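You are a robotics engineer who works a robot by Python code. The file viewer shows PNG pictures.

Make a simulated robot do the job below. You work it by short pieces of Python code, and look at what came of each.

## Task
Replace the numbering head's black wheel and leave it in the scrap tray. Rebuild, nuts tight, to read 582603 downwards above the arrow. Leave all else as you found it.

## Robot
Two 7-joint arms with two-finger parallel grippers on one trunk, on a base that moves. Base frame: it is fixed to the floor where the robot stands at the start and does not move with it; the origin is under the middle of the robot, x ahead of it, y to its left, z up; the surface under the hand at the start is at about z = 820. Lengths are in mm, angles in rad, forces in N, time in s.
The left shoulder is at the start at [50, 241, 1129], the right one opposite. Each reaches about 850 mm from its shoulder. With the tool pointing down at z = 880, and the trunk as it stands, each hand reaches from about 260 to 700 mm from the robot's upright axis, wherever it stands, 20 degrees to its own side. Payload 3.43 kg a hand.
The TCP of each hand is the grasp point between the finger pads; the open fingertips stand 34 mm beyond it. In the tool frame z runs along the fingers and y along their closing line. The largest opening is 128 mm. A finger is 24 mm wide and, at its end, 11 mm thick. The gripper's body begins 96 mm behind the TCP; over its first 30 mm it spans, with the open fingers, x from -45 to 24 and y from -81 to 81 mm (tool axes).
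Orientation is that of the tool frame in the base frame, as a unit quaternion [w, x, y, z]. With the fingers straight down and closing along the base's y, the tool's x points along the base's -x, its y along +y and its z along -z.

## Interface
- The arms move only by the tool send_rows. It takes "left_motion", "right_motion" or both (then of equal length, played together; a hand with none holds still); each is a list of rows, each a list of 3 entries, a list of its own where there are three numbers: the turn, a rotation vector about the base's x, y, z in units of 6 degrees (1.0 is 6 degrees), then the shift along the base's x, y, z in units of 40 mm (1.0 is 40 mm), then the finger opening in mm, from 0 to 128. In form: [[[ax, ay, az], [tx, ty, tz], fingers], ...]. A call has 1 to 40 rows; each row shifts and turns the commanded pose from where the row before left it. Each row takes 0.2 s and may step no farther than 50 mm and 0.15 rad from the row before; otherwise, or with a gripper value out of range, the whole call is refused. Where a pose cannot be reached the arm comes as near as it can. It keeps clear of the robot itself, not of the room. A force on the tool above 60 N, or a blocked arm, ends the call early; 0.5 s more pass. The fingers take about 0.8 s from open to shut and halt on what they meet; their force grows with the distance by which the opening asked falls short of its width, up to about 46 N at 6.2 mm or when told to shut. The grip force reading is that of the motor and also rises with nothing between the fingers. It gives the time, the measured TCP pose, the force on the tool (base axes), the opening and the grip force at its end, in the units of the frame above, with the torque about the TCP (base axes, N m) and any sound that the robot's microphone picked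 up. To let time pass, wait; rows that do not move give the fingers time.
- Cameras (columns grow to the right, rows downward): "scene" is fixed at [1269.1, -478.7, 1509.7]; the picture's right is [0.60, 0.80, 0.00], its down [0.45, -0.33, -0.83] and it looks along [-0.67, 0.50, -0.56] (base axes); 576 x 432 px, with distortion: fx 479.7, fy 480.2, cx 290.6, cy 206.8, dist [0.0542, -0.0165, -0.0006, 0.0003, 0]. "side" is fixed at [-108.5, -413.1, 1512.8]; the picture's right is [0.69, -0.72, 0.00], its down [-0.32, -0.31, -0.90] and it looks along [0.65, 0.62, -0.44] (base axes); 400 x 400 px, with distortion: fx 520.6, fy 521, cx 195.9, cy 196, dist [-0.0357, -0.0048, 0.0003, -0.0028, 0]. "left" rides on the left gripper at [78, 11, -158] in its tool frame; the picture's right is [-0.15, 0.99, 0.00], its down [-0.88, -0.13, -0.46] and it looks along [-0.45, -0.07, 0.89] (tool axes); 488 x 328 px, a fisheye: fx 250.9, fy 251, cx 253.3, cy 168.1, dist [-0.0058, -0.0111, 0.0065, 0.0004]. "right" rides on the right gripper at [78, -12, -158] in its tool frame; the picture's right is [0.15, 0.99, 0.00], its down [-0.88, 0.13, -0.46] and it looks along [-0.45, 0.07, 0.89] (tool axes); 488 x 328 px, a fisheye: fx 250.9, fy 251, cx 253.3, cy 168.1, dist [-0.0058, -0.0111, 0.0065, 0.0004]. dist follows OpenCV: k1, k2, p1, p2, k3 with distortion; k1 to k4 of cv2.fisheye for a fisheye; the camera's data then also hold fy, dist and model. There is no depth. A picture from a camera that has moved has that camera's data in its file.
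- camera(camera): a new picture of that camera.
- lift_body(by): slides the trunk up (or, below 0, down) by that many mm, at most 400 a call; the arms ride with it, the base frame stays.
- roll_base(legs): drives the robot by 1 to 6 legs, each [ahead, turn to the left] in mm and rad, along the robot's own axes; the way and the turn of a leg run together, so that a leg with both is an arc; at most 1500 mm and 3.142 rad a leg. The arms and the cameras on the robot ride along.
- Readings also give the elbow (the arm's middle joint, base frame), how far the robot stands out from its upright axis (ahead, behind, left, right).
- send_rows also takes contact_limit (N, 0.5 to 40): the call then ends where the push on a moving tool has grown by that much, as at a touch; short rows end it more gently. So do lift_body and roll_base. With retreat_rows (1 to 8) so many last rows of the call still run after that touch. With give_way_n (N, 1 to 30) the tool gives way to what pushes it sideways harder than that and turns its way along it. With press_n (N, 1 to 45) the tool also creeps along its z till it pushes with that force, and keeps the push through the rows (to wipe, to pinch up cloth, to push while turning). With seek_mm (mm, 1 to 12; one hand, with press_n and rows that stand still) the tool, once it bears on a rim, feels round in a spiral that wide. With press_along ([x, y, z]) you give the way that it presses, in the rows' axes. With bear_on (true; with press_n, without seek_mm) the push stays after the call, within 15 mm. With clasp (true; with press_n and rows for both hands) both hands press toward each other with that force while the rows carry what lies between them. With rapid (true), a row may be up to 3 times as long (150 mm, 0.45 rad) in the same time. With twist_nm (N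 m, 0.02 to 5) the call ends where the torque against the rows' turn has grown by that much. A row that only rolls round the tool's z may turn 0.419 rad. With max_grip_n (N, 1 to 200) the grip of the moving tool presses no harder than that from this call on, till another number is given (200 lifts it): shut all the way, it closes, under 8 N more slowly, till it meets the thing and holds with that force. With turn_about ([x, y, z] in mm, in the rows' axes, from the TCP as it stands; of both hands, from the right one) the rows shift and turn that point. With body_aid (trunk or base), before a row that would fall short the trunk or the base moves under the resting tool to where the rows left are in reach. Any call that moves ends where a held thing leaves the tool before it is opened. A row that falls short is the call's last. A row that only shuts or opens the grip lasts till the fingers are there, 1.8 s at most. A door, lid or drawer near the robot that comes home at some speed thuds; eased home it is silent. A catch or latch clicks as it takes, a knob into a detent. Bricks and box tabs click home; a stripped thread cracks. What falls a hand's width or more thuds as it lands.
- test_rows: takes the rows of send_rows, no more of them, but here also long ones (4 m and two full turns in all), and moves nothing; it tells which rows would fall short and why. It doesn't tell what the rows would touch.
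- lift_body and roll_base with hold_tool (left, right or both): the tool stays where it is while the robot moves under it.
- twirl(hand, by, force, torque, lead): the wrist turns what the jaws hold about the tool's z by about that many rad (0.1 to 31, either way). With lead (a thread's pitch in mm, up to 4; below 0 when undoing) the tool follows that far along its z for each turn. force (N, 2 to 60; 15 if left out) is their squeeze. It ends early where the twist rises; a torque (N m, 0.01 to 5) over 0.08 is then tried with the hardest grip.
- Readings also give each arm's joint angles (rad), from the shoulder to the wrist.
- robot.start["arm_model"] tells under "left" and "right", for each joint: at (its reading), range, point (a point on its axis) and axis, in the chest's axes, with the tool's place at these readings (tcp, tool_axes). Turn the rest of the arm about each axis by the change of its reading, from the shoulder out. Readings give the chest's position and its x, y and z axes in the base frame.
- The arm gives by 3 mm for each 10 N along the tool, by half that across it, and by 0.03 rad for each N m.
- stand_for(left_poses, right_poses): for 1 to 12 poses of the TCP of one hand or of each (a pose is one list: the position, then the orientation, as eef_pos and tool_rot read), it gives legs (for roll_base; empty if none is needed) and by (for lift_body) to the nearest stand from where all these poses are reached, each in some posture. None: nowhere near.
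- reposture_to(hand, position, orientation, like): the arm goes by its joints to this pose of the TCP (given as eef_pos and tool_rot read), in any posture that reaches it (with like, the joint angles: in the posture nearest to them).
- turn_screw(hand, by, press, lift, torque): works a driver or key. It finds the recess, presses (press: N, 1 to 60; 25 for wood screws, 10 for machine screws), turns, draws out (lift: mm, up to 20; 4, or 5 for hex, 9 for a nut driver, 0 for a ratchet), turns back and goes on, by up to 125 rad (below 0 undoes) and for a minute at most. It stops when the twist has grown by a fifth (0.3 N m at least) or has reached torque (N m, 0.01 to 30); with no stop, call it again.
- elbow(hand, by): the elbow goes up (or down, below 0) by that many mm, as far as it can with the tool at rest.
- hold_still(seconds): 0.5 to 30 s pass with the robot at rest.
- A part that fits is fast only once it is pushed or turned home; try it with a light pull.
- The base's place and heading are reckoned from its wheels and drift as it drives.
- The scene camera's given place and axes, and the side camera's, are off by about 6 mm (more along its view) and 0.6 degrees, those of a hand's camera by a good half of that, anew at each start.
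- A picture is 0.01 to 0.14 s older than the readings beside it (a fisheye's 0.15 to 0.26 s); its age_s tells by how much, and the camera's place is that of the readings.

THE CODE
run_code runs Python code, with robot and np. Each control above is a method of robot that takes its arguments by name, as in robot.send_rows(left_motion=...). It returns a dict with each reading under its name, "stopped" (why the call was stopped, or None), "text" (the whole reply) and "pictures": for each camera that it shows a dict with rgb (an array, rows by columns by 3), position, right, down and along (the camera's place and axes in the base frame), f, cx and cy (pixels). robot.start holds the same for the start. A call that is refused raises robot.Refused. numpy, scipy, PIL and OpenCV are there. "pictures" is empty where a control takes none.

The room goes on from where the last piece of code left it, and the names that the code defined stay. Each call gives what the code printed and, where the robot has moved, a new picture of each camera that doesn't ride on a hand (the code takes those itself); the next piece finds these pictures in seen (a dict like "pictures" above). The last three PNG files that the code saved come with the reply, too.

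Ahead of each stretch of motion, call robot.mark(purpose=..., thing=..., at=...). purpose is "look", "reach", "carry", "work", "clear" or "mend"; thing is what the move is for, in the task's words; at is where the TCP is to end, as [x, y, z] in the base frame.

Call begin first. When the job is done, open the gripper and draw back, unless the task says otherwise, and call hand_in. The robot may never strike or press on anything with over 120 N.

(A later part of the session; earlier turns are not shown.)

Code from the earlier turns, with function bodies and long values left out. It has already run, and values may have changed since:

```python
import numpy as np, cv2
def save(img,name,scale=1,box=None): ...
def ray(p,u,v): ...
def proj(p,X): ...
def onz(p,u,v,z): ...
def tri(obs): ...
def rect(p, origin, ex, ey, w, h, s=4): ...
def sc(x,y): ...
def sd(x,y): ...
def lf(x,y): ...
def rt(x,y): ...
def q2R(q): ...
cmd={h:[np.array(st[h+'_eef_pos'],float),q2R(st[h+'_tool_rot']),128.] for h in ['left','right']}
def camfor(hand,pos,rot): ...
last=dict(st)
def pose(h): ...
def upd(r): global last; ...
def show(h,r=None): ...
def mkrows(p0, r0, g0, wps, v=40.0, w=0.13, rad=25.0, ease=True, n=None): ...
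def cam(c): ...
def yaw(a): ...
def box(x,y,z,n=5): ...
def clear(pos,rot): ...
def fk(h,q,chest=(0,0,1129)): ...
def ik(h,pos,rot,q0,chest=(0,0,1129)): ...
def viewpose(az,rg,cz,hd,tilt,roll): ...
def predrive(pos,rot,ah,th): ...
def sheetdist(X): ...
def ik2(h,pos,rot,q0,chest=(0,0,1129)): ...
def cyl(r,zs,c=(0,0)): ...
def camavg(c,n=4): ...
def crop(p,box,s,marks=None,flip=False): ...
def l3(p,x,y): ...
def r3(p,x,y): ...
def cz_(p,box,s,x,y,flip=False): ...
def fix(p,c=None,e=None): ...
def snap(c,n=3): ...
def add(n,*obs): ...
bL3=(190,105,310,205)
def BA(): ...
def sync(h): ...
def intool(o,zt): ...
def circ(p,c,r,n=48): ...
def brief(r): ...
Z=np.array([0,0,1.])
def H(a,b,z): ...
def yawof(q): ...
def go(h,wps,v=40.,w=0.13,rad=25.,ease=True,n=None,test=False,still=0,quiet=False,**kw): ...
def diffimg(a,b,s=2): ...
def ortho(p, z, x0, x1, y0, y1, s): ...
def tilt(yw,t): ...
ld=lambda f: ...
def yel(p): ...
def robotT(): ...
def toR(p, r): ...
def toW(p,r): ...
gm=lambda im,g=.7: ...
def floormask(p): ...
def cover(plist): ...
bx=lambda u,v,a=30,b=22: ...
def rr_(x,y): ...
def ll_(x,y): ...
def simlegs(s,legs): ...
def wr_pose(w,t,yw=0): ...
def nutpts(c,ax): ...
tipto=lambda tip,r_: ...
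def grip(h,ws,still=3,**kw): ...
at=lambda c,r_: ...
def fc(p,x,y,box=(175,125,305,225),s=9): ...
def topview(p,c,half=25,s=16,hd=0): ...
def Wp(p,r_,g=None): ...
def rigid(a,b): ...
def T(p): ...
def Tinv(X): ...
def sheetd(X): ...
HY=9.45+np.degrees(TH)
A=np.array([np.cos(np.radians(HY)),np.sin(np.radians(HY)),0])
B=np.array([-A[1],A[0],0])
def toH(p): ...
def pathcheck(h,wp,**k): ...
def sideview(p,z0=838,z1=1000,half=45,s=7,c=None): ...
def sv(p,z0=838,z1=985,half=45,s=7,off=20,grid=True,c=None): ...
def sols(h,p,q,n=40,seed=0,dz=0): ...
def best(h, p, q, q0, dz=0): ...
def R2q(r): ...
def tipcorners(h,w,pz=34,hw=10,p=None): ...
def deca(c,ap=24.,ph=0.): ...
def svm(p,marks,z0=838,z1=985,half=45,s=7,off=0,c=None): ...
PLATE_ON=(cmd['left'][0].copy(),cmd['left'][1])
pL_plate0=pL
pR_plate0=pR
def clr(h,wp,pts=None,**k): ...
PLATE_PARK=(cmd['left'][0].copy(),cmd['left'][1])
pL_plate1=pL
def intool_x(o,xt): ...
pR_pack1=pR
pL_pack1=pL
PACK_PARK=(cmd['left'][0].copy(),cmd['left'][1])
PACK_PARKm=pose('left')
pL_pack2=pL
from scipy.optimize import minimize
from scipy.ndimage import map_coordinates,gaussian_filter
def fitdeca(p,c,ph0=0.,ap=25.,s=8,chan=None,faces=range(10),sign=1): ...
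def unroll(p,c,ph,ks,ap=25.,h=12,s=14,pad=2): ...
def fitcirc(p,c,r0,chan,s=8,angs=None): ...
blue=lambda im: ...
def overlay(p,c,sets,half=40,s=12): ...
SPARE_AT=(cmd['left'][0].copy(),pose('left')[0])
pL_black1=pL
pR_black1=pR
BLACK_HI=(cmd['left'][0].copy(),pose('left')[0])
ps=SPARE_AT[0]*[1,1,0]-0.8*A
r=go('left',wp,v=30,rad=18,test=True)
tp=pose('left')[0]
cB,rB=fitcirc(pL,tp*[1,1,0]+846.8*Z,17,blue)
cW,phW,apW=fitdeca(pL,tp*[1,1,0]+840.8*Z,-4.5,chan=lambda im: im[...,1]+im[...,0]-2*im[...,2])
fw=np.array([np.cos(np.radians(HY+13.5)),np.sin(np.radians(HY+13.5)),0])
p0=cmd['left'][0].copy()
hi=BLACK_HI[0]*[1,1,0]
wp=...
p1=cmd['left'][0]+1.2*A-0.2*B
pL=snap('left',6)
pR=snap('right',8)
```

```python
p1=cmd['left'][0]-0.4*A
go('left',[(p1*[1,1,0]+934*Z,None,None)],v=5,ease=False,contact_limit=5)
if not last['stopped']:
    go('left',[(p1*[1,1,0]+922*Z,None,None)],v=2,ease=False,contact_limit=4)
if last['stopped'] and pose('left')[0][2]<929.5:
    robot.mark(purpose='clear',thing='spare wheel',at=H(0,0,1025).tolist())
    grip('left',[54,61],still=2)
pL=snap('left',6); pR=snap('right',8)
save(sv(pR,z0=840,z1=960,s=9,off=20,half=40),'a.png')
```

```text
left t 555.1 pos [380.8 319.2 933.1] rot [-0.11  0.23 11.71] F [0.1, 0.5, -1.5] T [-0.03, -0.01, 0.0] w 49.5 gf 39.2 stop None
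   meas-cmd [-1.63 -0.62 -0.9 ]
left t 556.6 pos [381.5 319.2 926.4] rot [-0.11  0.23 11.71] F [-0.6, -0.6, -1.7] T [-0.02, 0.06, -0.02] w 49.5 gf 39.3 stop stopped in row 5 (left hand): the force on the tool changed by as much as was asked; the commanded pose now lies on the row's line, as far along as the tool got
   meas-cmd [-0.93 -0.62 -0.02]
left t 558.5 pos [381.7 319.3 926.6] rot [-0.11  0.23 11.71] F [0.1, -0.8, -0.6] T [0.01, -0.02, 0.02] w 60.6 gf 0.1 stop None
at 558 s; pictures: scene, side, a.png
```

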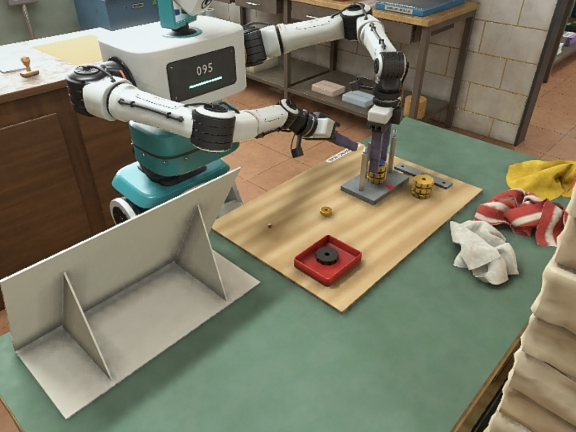

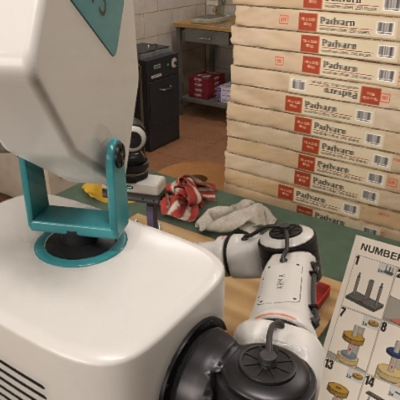

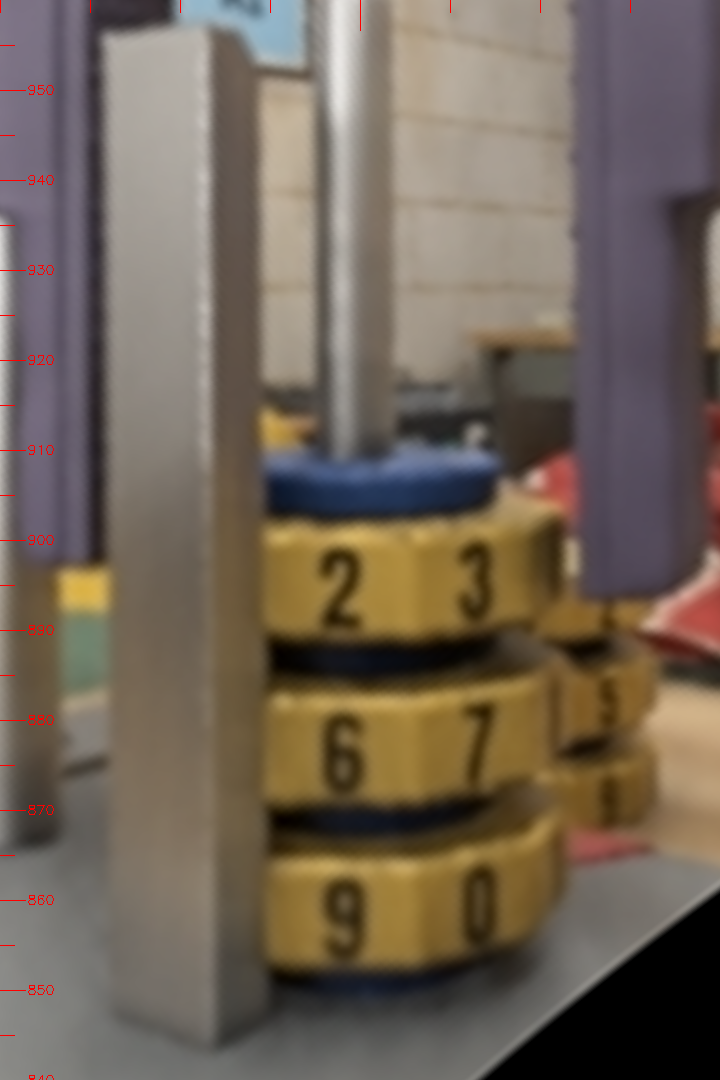

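```python
pp=PACK_PARK[0]*[1,1,0]
robot.mark(purpose='reach',thing='top three wheels',at=(pp+865*Z).tolist())
p0=cmd['left'][0].copy()
wp=[(p0*[1,1,0]+1024*Z,None,62),(H(70,28,1024),None,62),(pp+960*Z,None,62),(pp+916*Z,None,62),(pp+865.5*Z,None,62)]
print(clr('left',wp,v=30,rad=18))
go('left',wp,v=30,rad=18,still=3)
pL=snap('left',8)
save(np.hstack([crop(pL,bL3,6),crop(pL_pack2,bL3,6)]),'a.png')
def shift(pa,pb,box):
    x0,y0,x1,y1=box; a=cv2.cvtColor(pa['rgb'],cv2.COLOR_RGB2GRAY).astype(np.float32); b=cv2.cvtColor(pb['rgb'],cv2.COLOR_RGB2GRAY).astype(np.float32)
    ys,xs=np.mgrid[y0:y1,x0:x1]; t=b[y0:y1,x0:x1]; t=(t-t.mean())/t.std()
    def f(d):
        v=map_coordinates(a,[ys+d[1],xs+d[0]],order=3,prefilter=False) ; v=(v-v.mean())/v.std(); return ((v-t)**2).mean()
    r=min((minimize(f,[i,j],method='Nelder-Mead',options=dict(initial_simplex=np.array([i,j])+np.array([[0,0],[1,0],[0,1]]),xatol=.02)) for i in(-2,2) for j in(-2,2)),key=lambda r:r.fun)
    return r.x.round(2),round(r.fun,3)
print(shift(pL,pL_pack2,(225,112,275,204)), pose('left')[0]-PACK_PARKm[0])
```

```text
[1, 2, 1, 16, 26, 44, 56, 69, 82, 93, 90, 75, 57, 49]
left t 561.9 pos [497.7 357.4 867.3] rot [ 0.    0.   11.71] F [0.0, 0.2, 0.0] T [-0.04, 0.0, -0.01] w 61.5 gf 0.1 stop None
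   meas-cmd [-0.2  -1.29  1.8 ]
(array([1.36, 0.11]), np.float64(0.03)) [-0.4 -1.   2.3]
at 562 s; pictures: scene, side, a.png
```

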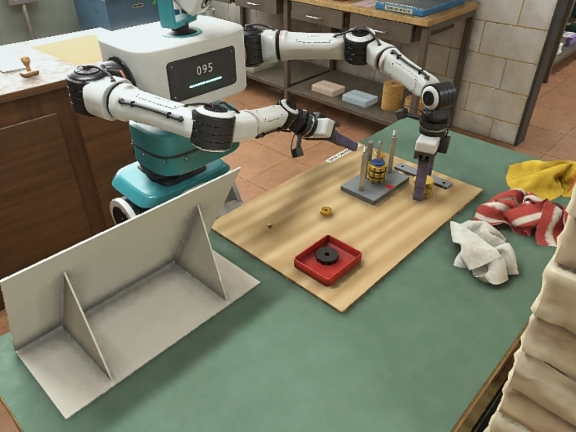

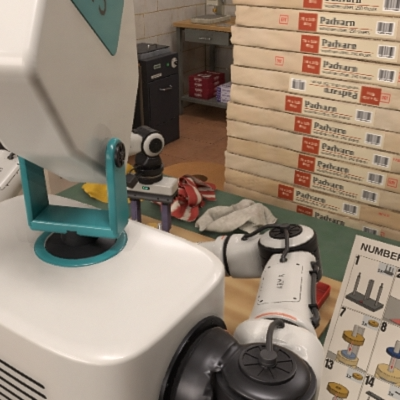

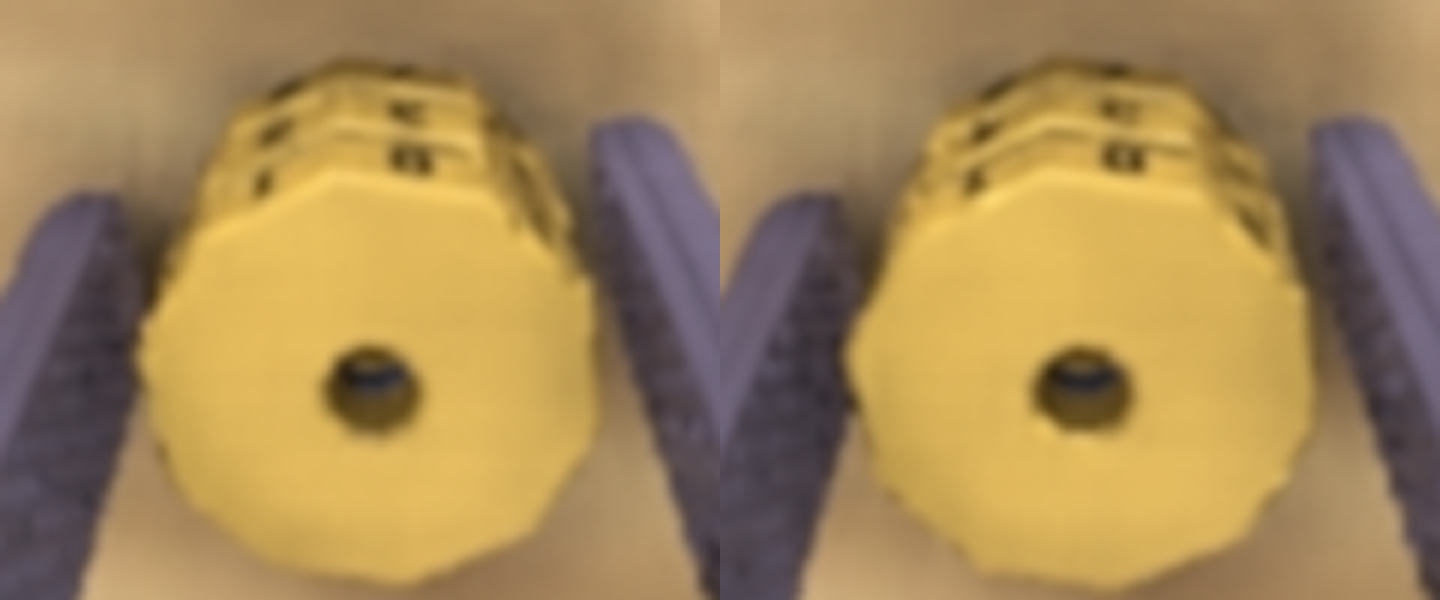

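```python
q=cmd['left'][1]
go('left',[(cmd['left'][0]+q.apply([-0.6,0.9,1.7]),None,56)],n=1,quiet=True)
grip('left',[50,44],still=4); print(last['left_mean force'])
robot.mark(purpose='carry',thing='top three wheels',at=H(0,0,944).tolist())
p0=cmd['left'][0].copy(); hi=H(1.2,0.8,0)
go('left',[(p0+8*Z,None,None)],v=4,ease=False)
if not last['stopped'] and last['left_grip_width']>48:
    wp=[(p0*[1,1,0]+1000*Z,None,None),(H(70,25,1028),None,None),(hi+1028*Z,None,None),(hi+1011*Z,None,None)]
    print(clr('left',wp,v=22))
    go('left',wp,v=22,still=3); print(last['left_mean force'])
pL=snap('left',6); pR=snap('right',8)
save(np.hstack([sv(pR,z0=935,z1=1025,s=8,off=0,half=40),sv(pR_pack1,z0=935,z1=1025,s=8,off=0,half=40)]),'a.png')
save(crop(pL,(170,60,330,205),7),'b.png'); save(crop(pL_pack1,(170,60,330,205),7),'c.png')
print('in hand',shift(pL,pL_pack1,(228,125,272,200)),'bar',shift(pL,pL_pack1,(244,92,270,110)),'right stud',shift(pL,pL_pack1,(165,115,190,142)),'left stud',shift(pL,pL_pack1,(316,135,334,160)),'corner',shift(pL,pL_pack1,(182,52,205,75)))
```

```text
left t 564.8 pos [498.  358.  865.2] rot [ 0.    0.   11.71] F [-0.6, -0.9, 0.0] T [-0.01, 0.02, 0.01] w 49.9 gf 46.2 stop None
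[-0.18, -0.17, 0.15]
left t 565.5 pos [497.7 359.1 870.6] rot [ 0.    0.11 11.71] F [0.5, -0.8, -5.2] T [-0.02, -0.01, -0.02] w 49.9 gf 46.1 stop None
   meas-cmd [-0.61 -0.59 -1.2 ]
[59, 72, 86, 94, 94, 94, 90, 80, 67, 56, 47, 34, 29, 21, 12]
left t 569.2 pos [ 382.   318.4 1011.8] rot [ 0.    0.11 11.71] F [-0.7, -0.7, -6.4] T [-0.03, 0.01, 0.0] w 49.9 gf 46.0 stop None
   meas-cmd [-0.3  -1.13  0.8 ]
[-0.04, 0.3, -6.17]
in hand (array([0.09, 0.14]), np.float64(0.013)) bar (array([ 0.15, -0.69]), np.float64(0.565)) right stud (array([ 0.65, -0.75]), np.float64(0.041)) left stud (array([ 1.01, -0.78]), np.float64(0.054)) corner (array([ 0.15, -0.82]), np.float64(0.048))
at 569 s; pictures: scene, side, a.png, b.png, c.png
```

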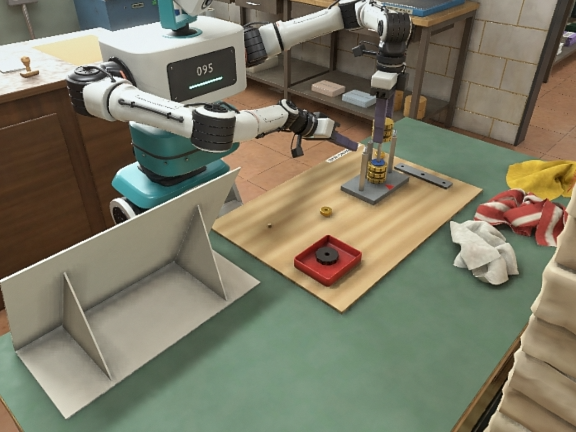

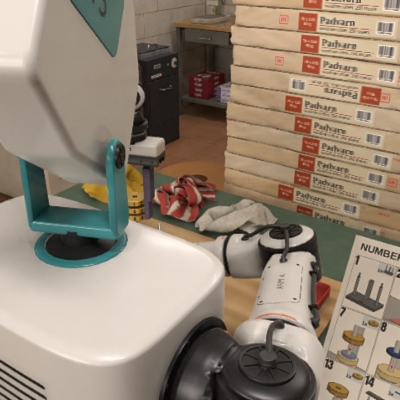

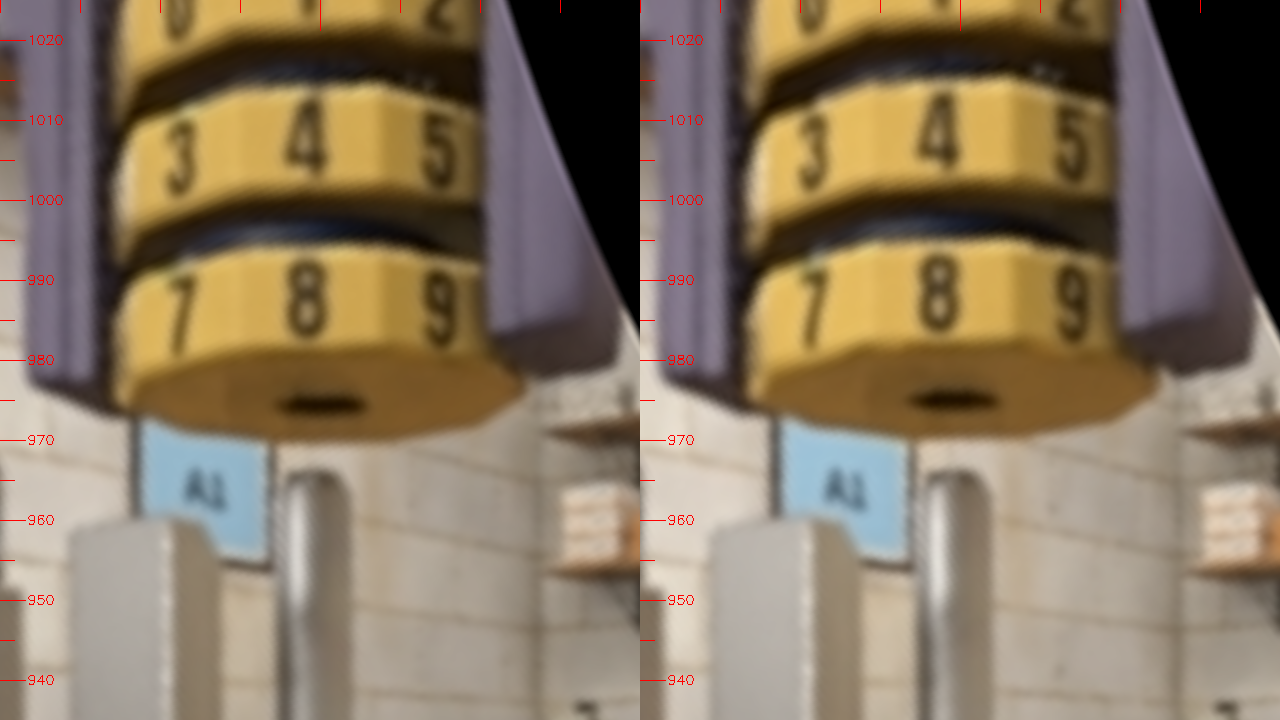

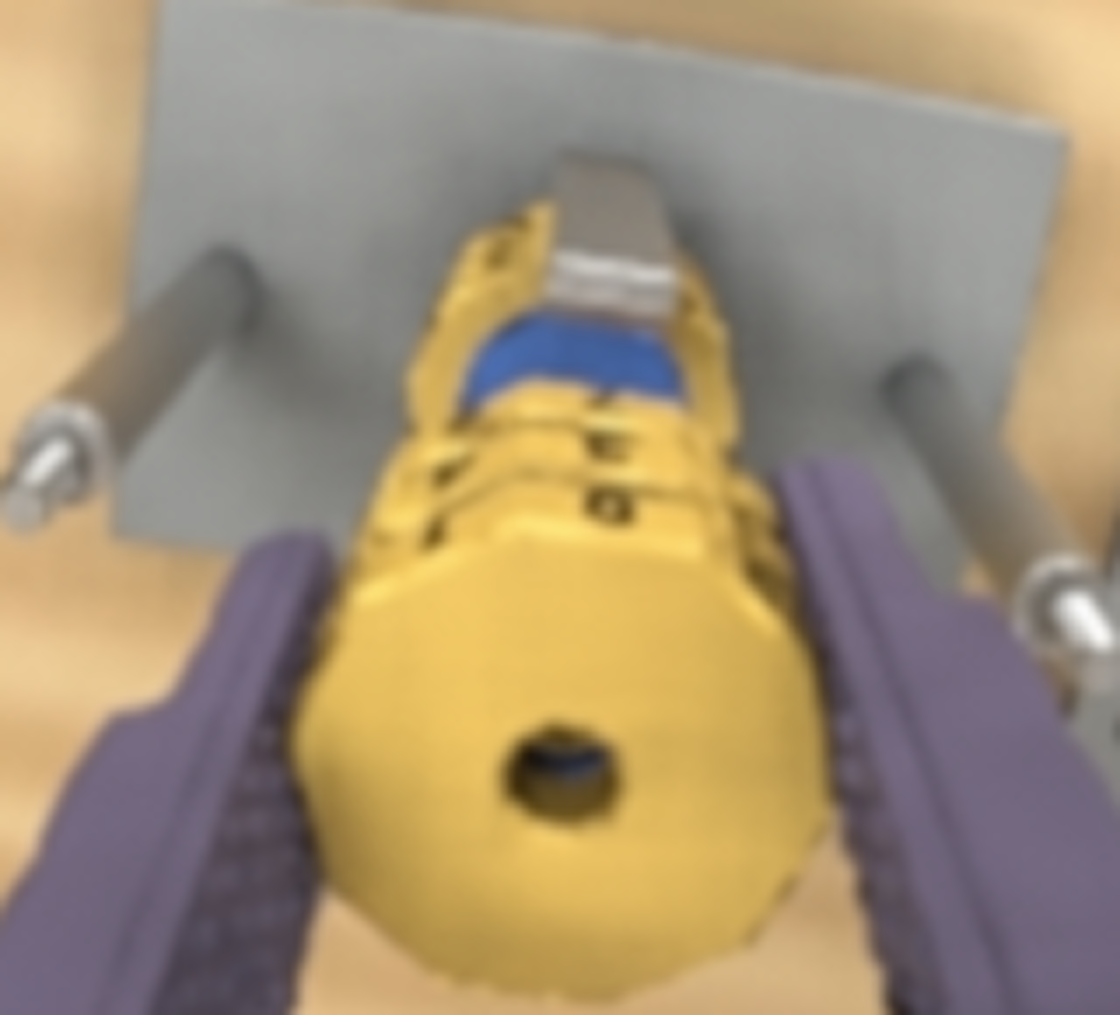

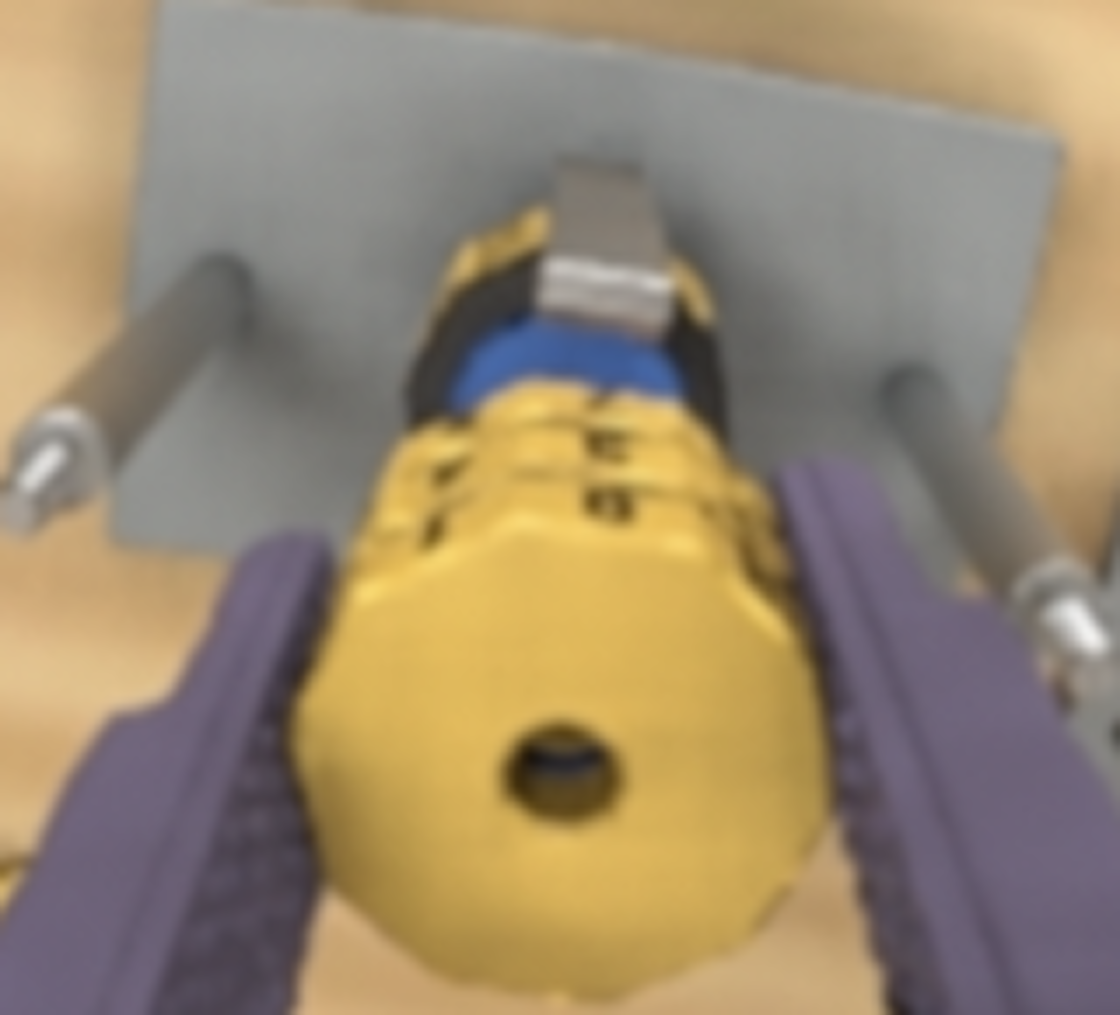

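```python
p1=cmd['left'][0]-1.0*A+0.4*B
go('left',[(p1-3*Z,None,None),(p1*[1,1,0]+952*Z,None,None)],v=2.8,rad=1,ease=False,contact_limit=5)
if not last['stopped']:
    go('left',[(p1*[1,1,0]+939*Z,None,None)],v=2,ease=False,contact_limit=6)
pL=snap('left',6); pR=snap('right',8)
save(sv(pR,z0=840,z1=985,s=8,off=20,half=40),'a.png')
save(crop(pL,(170,60,330,205),7),'b.png')
```

```text
left t 574.0 pos [380.  319.2 952.4] rot [ 0.    0.11 11.71] F [-0.2, -1.0, -5.7] T [-0.01, 0.01, -0.02] w 49.9 gf 46.5 stop None
   meas-cmd [-1.35 -0.84  0.4 ]
left t 576.2 pos [381.1 319.  943.2] rot [ 0.    0.11 11.71] F [-0.4, -0.7, -4.1] T [0.01, 0.03, 0.01] w 49.9 gf 46.1 stop stopped in row 7 (left hand): the force on the tool changed by as much as was asked; the commanded pose now lies on the row's line, as far along as the tool got
   meas-cmd [-0.25 -1.04 -0.  ]
at 576 s; pictures: scene, side, a.png, b.png
```

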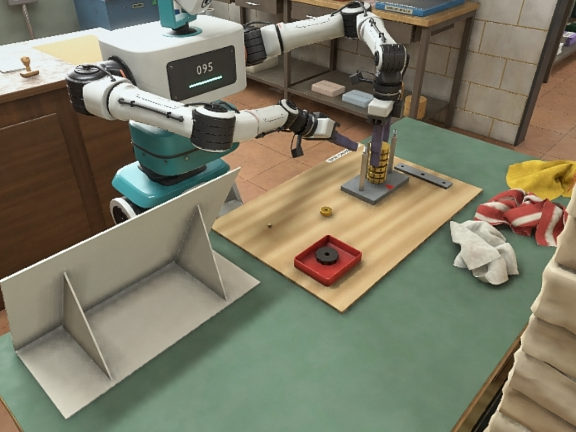

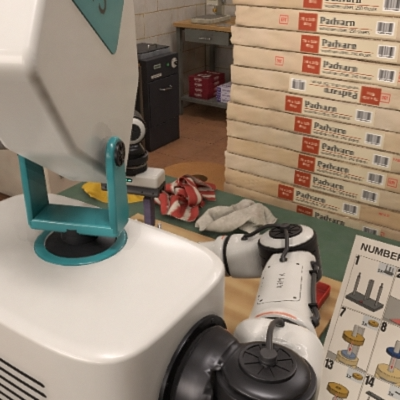

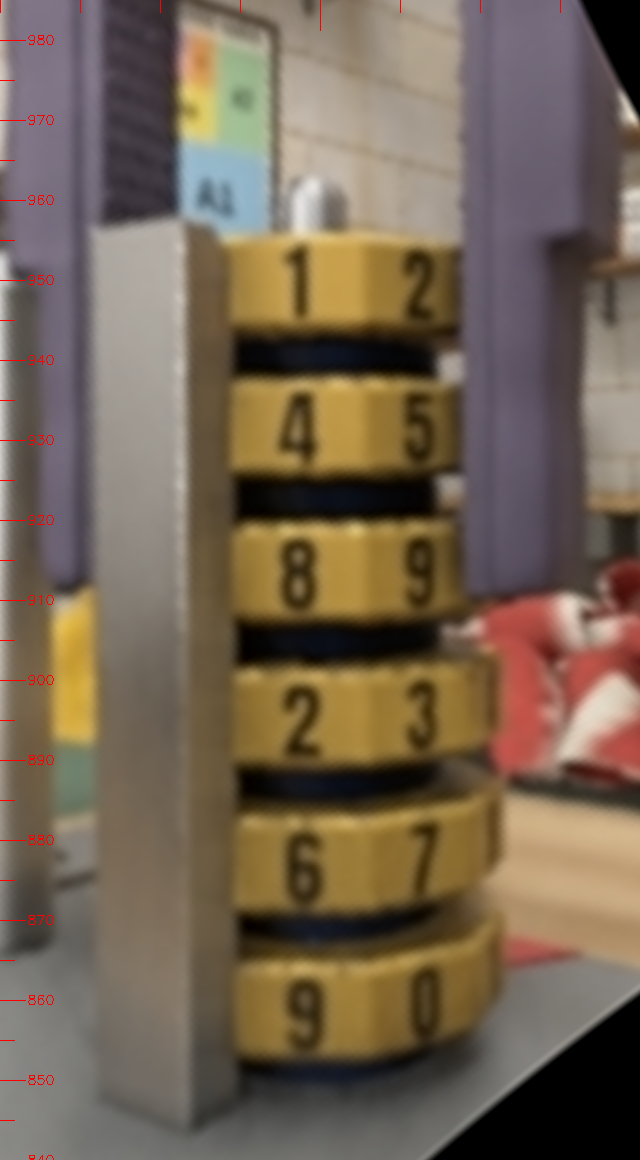

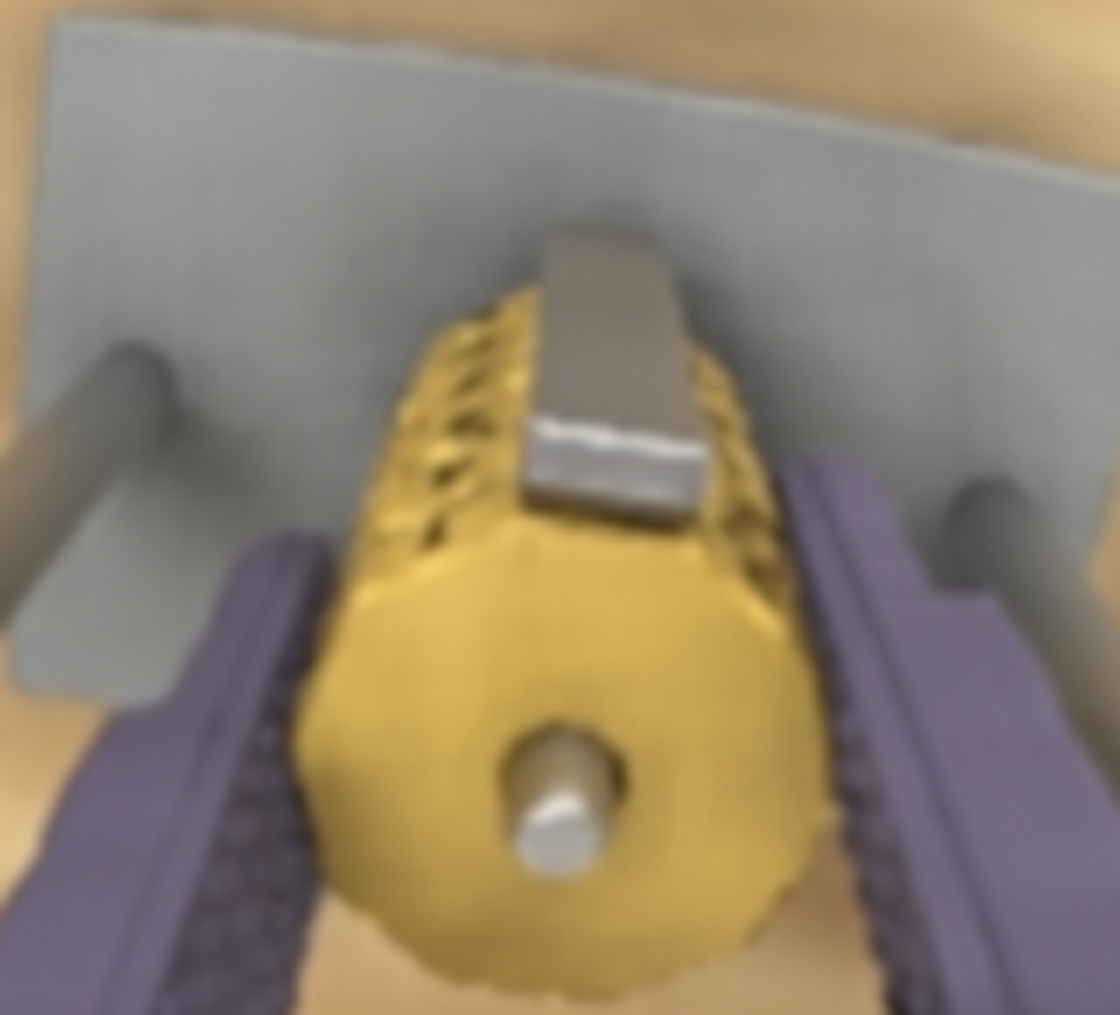

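```python
go('left',[(cmd['left'][0]-1.0*Z,None,None)],n=1,quiet=True)
robot.mark(purpose='clear',thing='top three wheels',at=H(0,0,1024).tolist())
grip('left',[54,62],still=1)
pp=PLATE_PARK[0]*[1,1,0]
robot.mark(purpose='reach',thing='top plate',at=(pp+863.5*Z).tolist())
p0=cmd['left'][0].copy()
wp=[(p0*[1,1,0]+1026*Z,None,62),(H(50,70,1030),yaw(HY+8),54),(pp+985*Z,yaw(HY),46),(pp+880*Z,None,46)]
print(clr('left',wp,v=30,rad=18))
go('left',wp,v=30,rad=18)
if not last['stopped']:
    go('left',[(pp+864*Z,None,None)],v=5,ease=False,contact_limit=4,still=2)
pL=snap('left',8)
save(np.hstack([crop(pL,(195,30,305,235),5),crop(pL_plate1,(195,30,305,235),5)]),'a.png')
print([shift(pL,pL_plate1,b) for b in [(226,54,248,76),(240,138,262,160),(253,208,270,223)]], pose('left')[0]-pL_plate1['tcp'][0])
```

```text
left t 578.0 pos [380.4 318.3 942. ] rot [ 0.   -0.11 11.71] F [-1.1, 0.2, 0.5] T [0.02, 0.0, 0.01] w 61.7 gf 0.1 stop None
[1, 2, 7, 26, 23, 28, 41, 47, 60, 70, 70, 53, 43, 41]
left t 581.4 pos [457.7 447.7 879.1] rot [ 0.    0.11 -6.19] F [0.6, -0.2, 0.4] T [0.02, -0.01, -0.02] w 45.7 gf 0.0 stop None
   meas-cmd [-1.83 -0.97 -0.9 ]
left t 582.8 pos [459.2 447.2 862.4] rot [ 0.    0.11 -6.19] F [0.1, 0.5, 0.3] T [0.02, 0.0, 0.04] w 45.7 gf 0.0 stop None
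   meas-cmd [-0.33 -1.47 -1.6 ]
[(array([0.3 , 1.27]), np.float64(0.004)), (array([0.4 , 1.04]), np.float64(0.037)), (array([0.64, 0.77]), np.float64(0.01))] [-0.8 -0.4 -0.4]
at 583 s; pictures: scene, side, a.png
```

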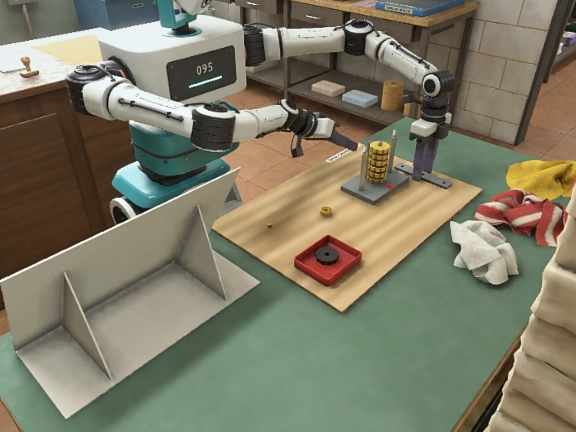

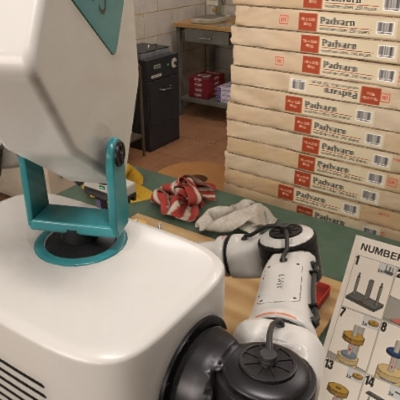

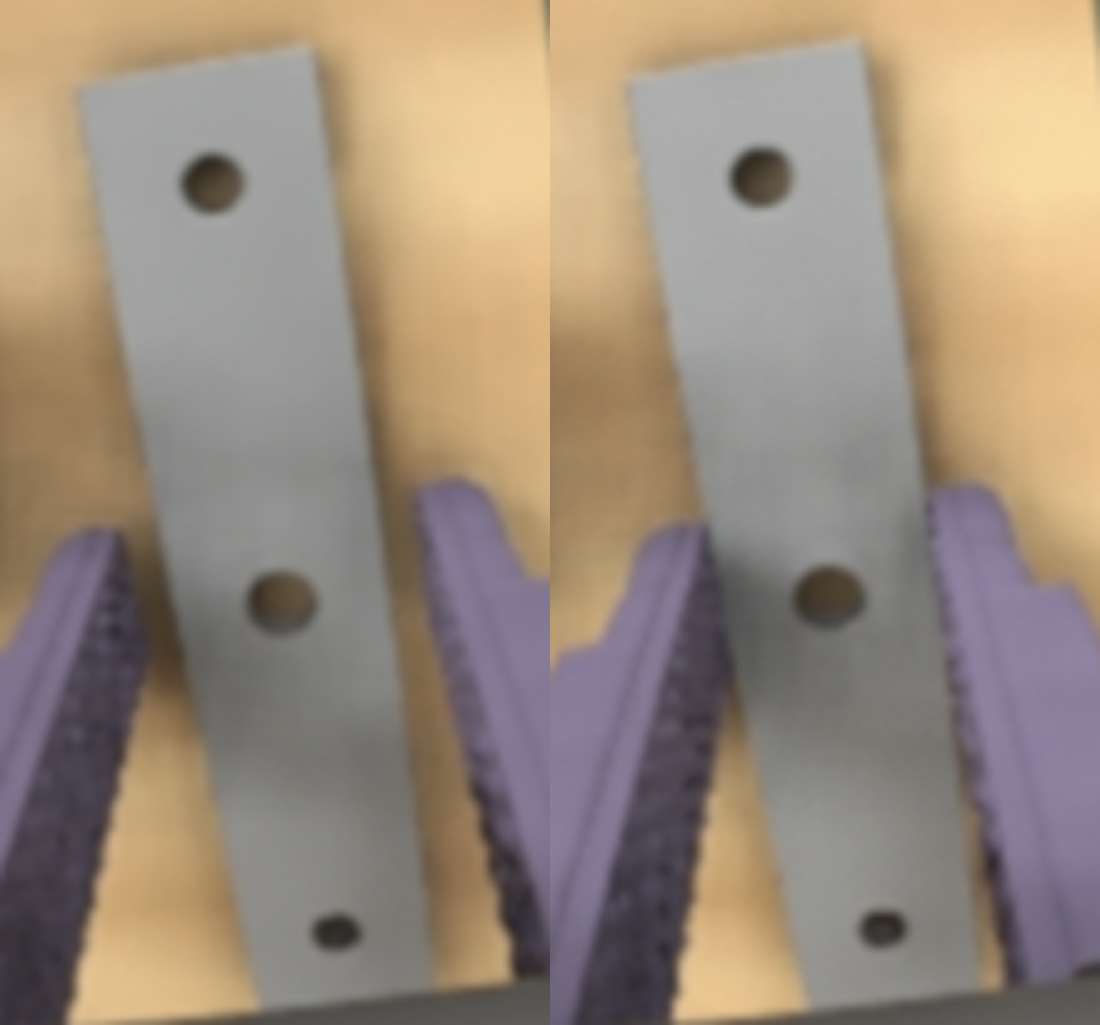

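```python
go('left',[(cmd['left'][0]+0.9*A+0.2*B+0.5*Z,None,40)],n=1,quiet=True)
grip('left',[34,29],still=4); print(last['left_mean force'])
robot.mark(purpose='carry',thing='top plate',at=H(0,0,991).tolist())
p0=cmd['left'][0].copy(); hi=PLATE_ON[0]*[1,1,0]
go('left',[(p0+8*Z,None,None)],v=4,ease=False)
if not last['stopped'] and last['left_grip_width']>32:
    wp=[(p0*[1,1,0]+1038*Z,None,None),(hi+1042*Z,PLATE_ON[1],None),(hi+1018*Z,None,None)]
    print(clr('left',wp,v=28,w=0.11,rad=15))
    r=go('left',wp,v=28,w=0.11,rad=15,test=True)
    if 'every row' in r['text']:
        go('left',wp,v=28,w=0.11,rad=15,still=3); print(last['left_mean force'])
pL=snap('left',8); pR=snap('right',8)
save(sv(pR,z0=935,z1=1010,s=9,off=0,half=60),'a.png')
save(np.hstack([crop(pL,(195,30,305,235),5),crop(pL_plate0,(195,30,305,235),5)]),'b.png')
save(crop(pL,(222,50,252,80),24),'c.png')
```

```text
left t 585.6 pos [459.7 448.4 863.6] rot [ 0.11  0.   -6.07] F [-0.2, 0.3, 0.4] T [0.0, 0.03, 0.03] w 34.1 gf 28.5 stop None
[-0.1, 0.7, 0.06]
left t 586.5 pos [459.7 447.9 872.2] rot [ 0.11  0.11 -6.07] F [0.3, -0.4, -2.8] T [0.0, 0.01, -0.01] w 34.1 gf 28.4 stop None
   meas-cmd [-0.75 -0.87 -0.3 ]
[43, 49, 66, 71, 71, 71, 72, 64, 55, 46, 39, 33, 29, 28, 28, 30, 33, 37, 42, 42, 42, 31, 19]
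23 every row is in reach
left t 591.7 pos [ 379.5  321.1 1016.9] rot [  0.    -0.13 -96.  ] F [0.2, -0.2, -3.4] T [0.03, -0.01, -0.03] w 34.1 gf 29.0 stop None
   meas-cmd [-1.08 -0.23 -1.1 ]
[0.31, -0.11, -3.48]
at 592 s; pictures: scene, side, a.png, b.png, c.png
```

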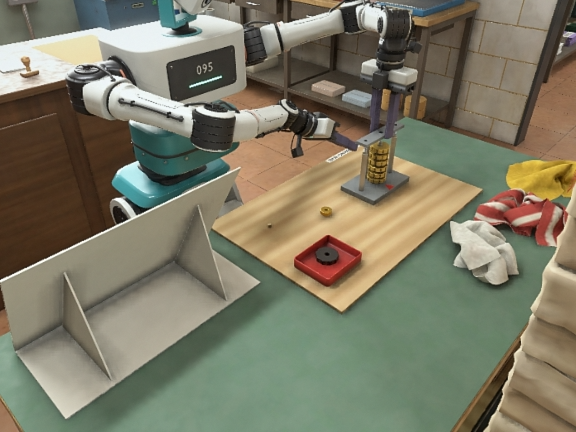

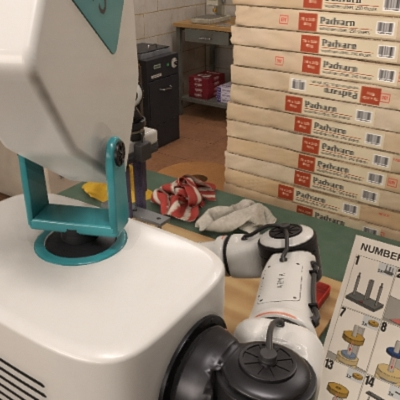

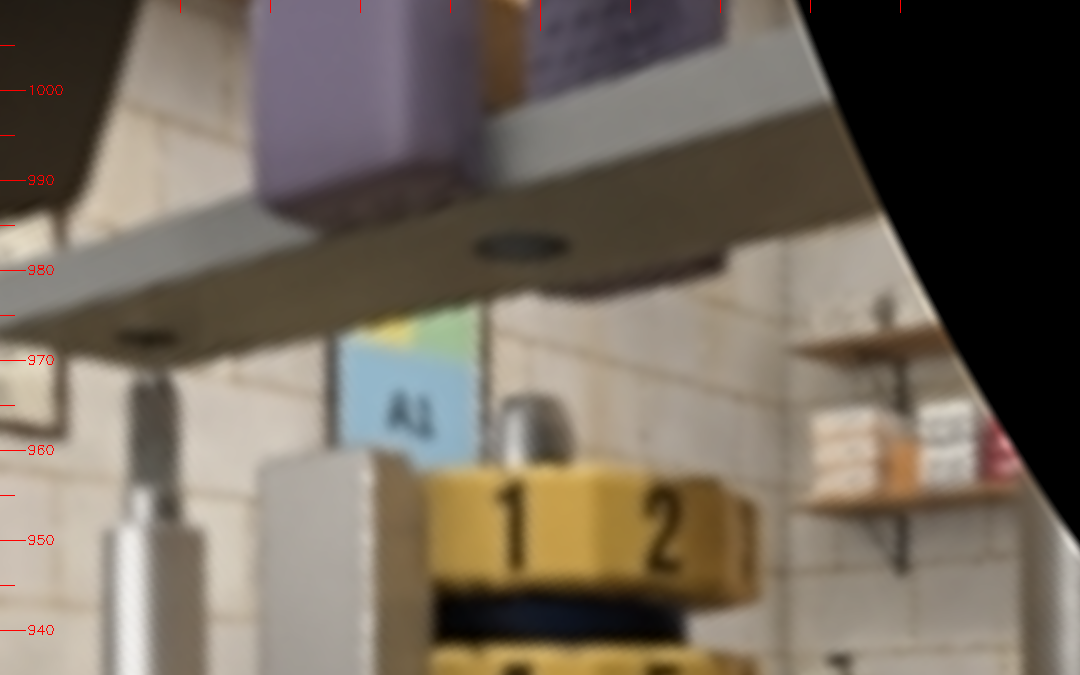

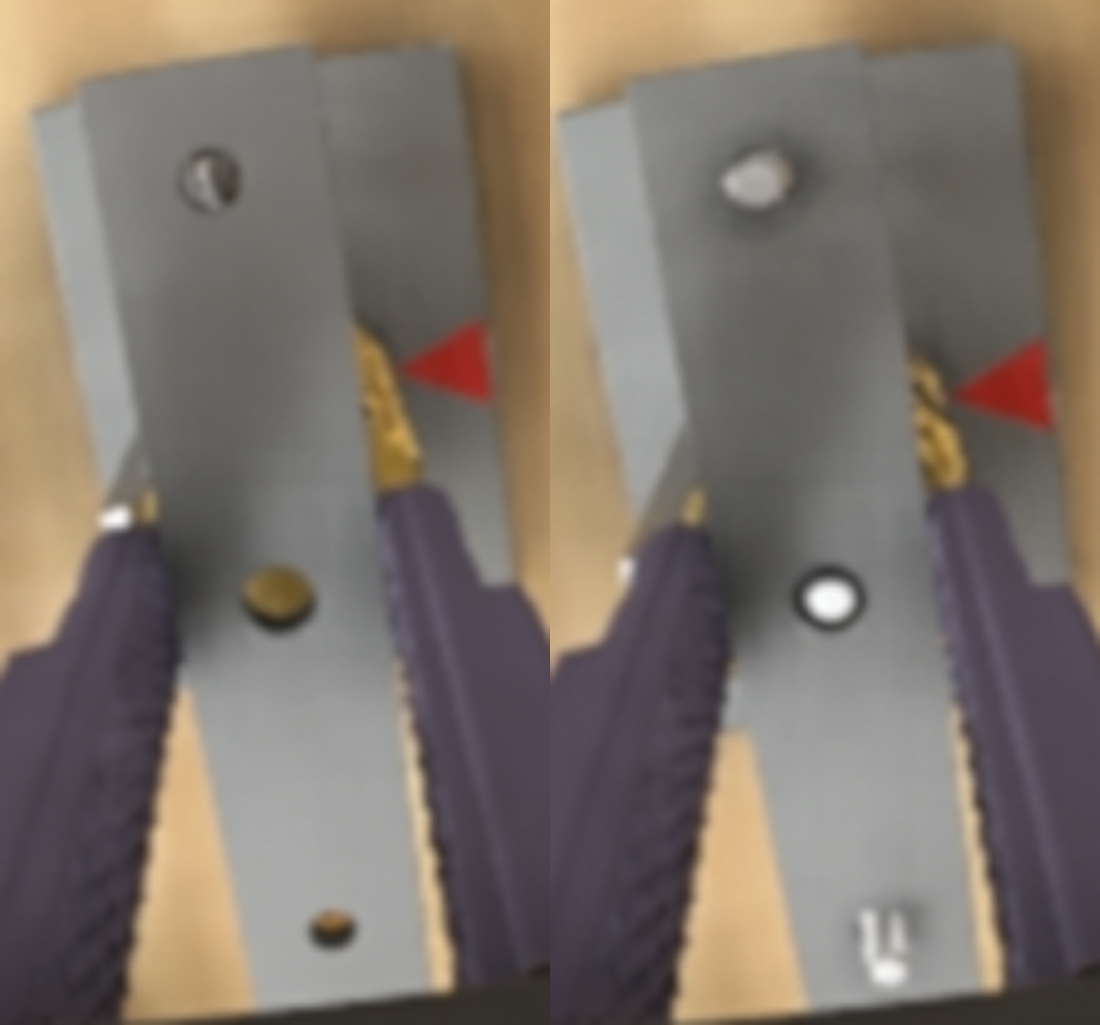

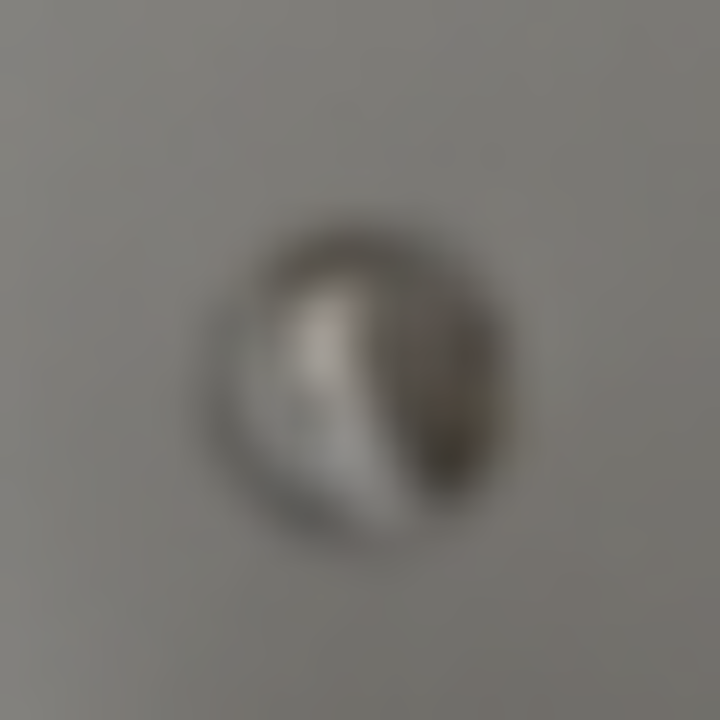

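```python
p1=cmd['left'][0]+1.5*A-0.2*B
go('left',[(p1-2*Z,None,None),(p1*[1,1,0]+987*Z,None,None)],v=2,rad=1,ease=False,contact_limit=5)
upd(robot.hold_still(seconds=0.5)); show('left'); print(last['left_mean force'])
pL=snap('left',8); pR=snap('right',8)
save(np.hstack([sv(pR,z0=935,z1=1000,s=7,off=0,half=50),sv(pR_plate0,z0=935,z1=1000,s=7,off=0,half=50)]),'a.png')
save(np.hstack([crop(pL,(195,30,305,235),5),crop(pL_plate0,(195,30,305,235),5)]),'b.png')
```

```text
left t 595.1 pos [382.5 320.2 995.4] rot [  0.    -0.13 -96.  ] F [0.6, -0.3, -2.2] T [0.0, 0.02, -0.02] w 34.1 gf 28.5 stop stopped in row 14 (left hand): the force on the tool changed by as much as was asked; the commanded pose now lies on the row's line, as far along as the tool got
   meas-cmd [ 0.45 -0.77  0.  ]
left t 595.6 pos [382.6 320.2 995.6] rot [  0.    -0.13 -96.  ] F [0.2, 0.4, -2.2] T [0.0, 0.01, -0.03] w 34.1 gf 28.2 stop None
[-0.02, 0.02, -3.16]
at 596 s; pictures: scene, side, a.png, b.png
```

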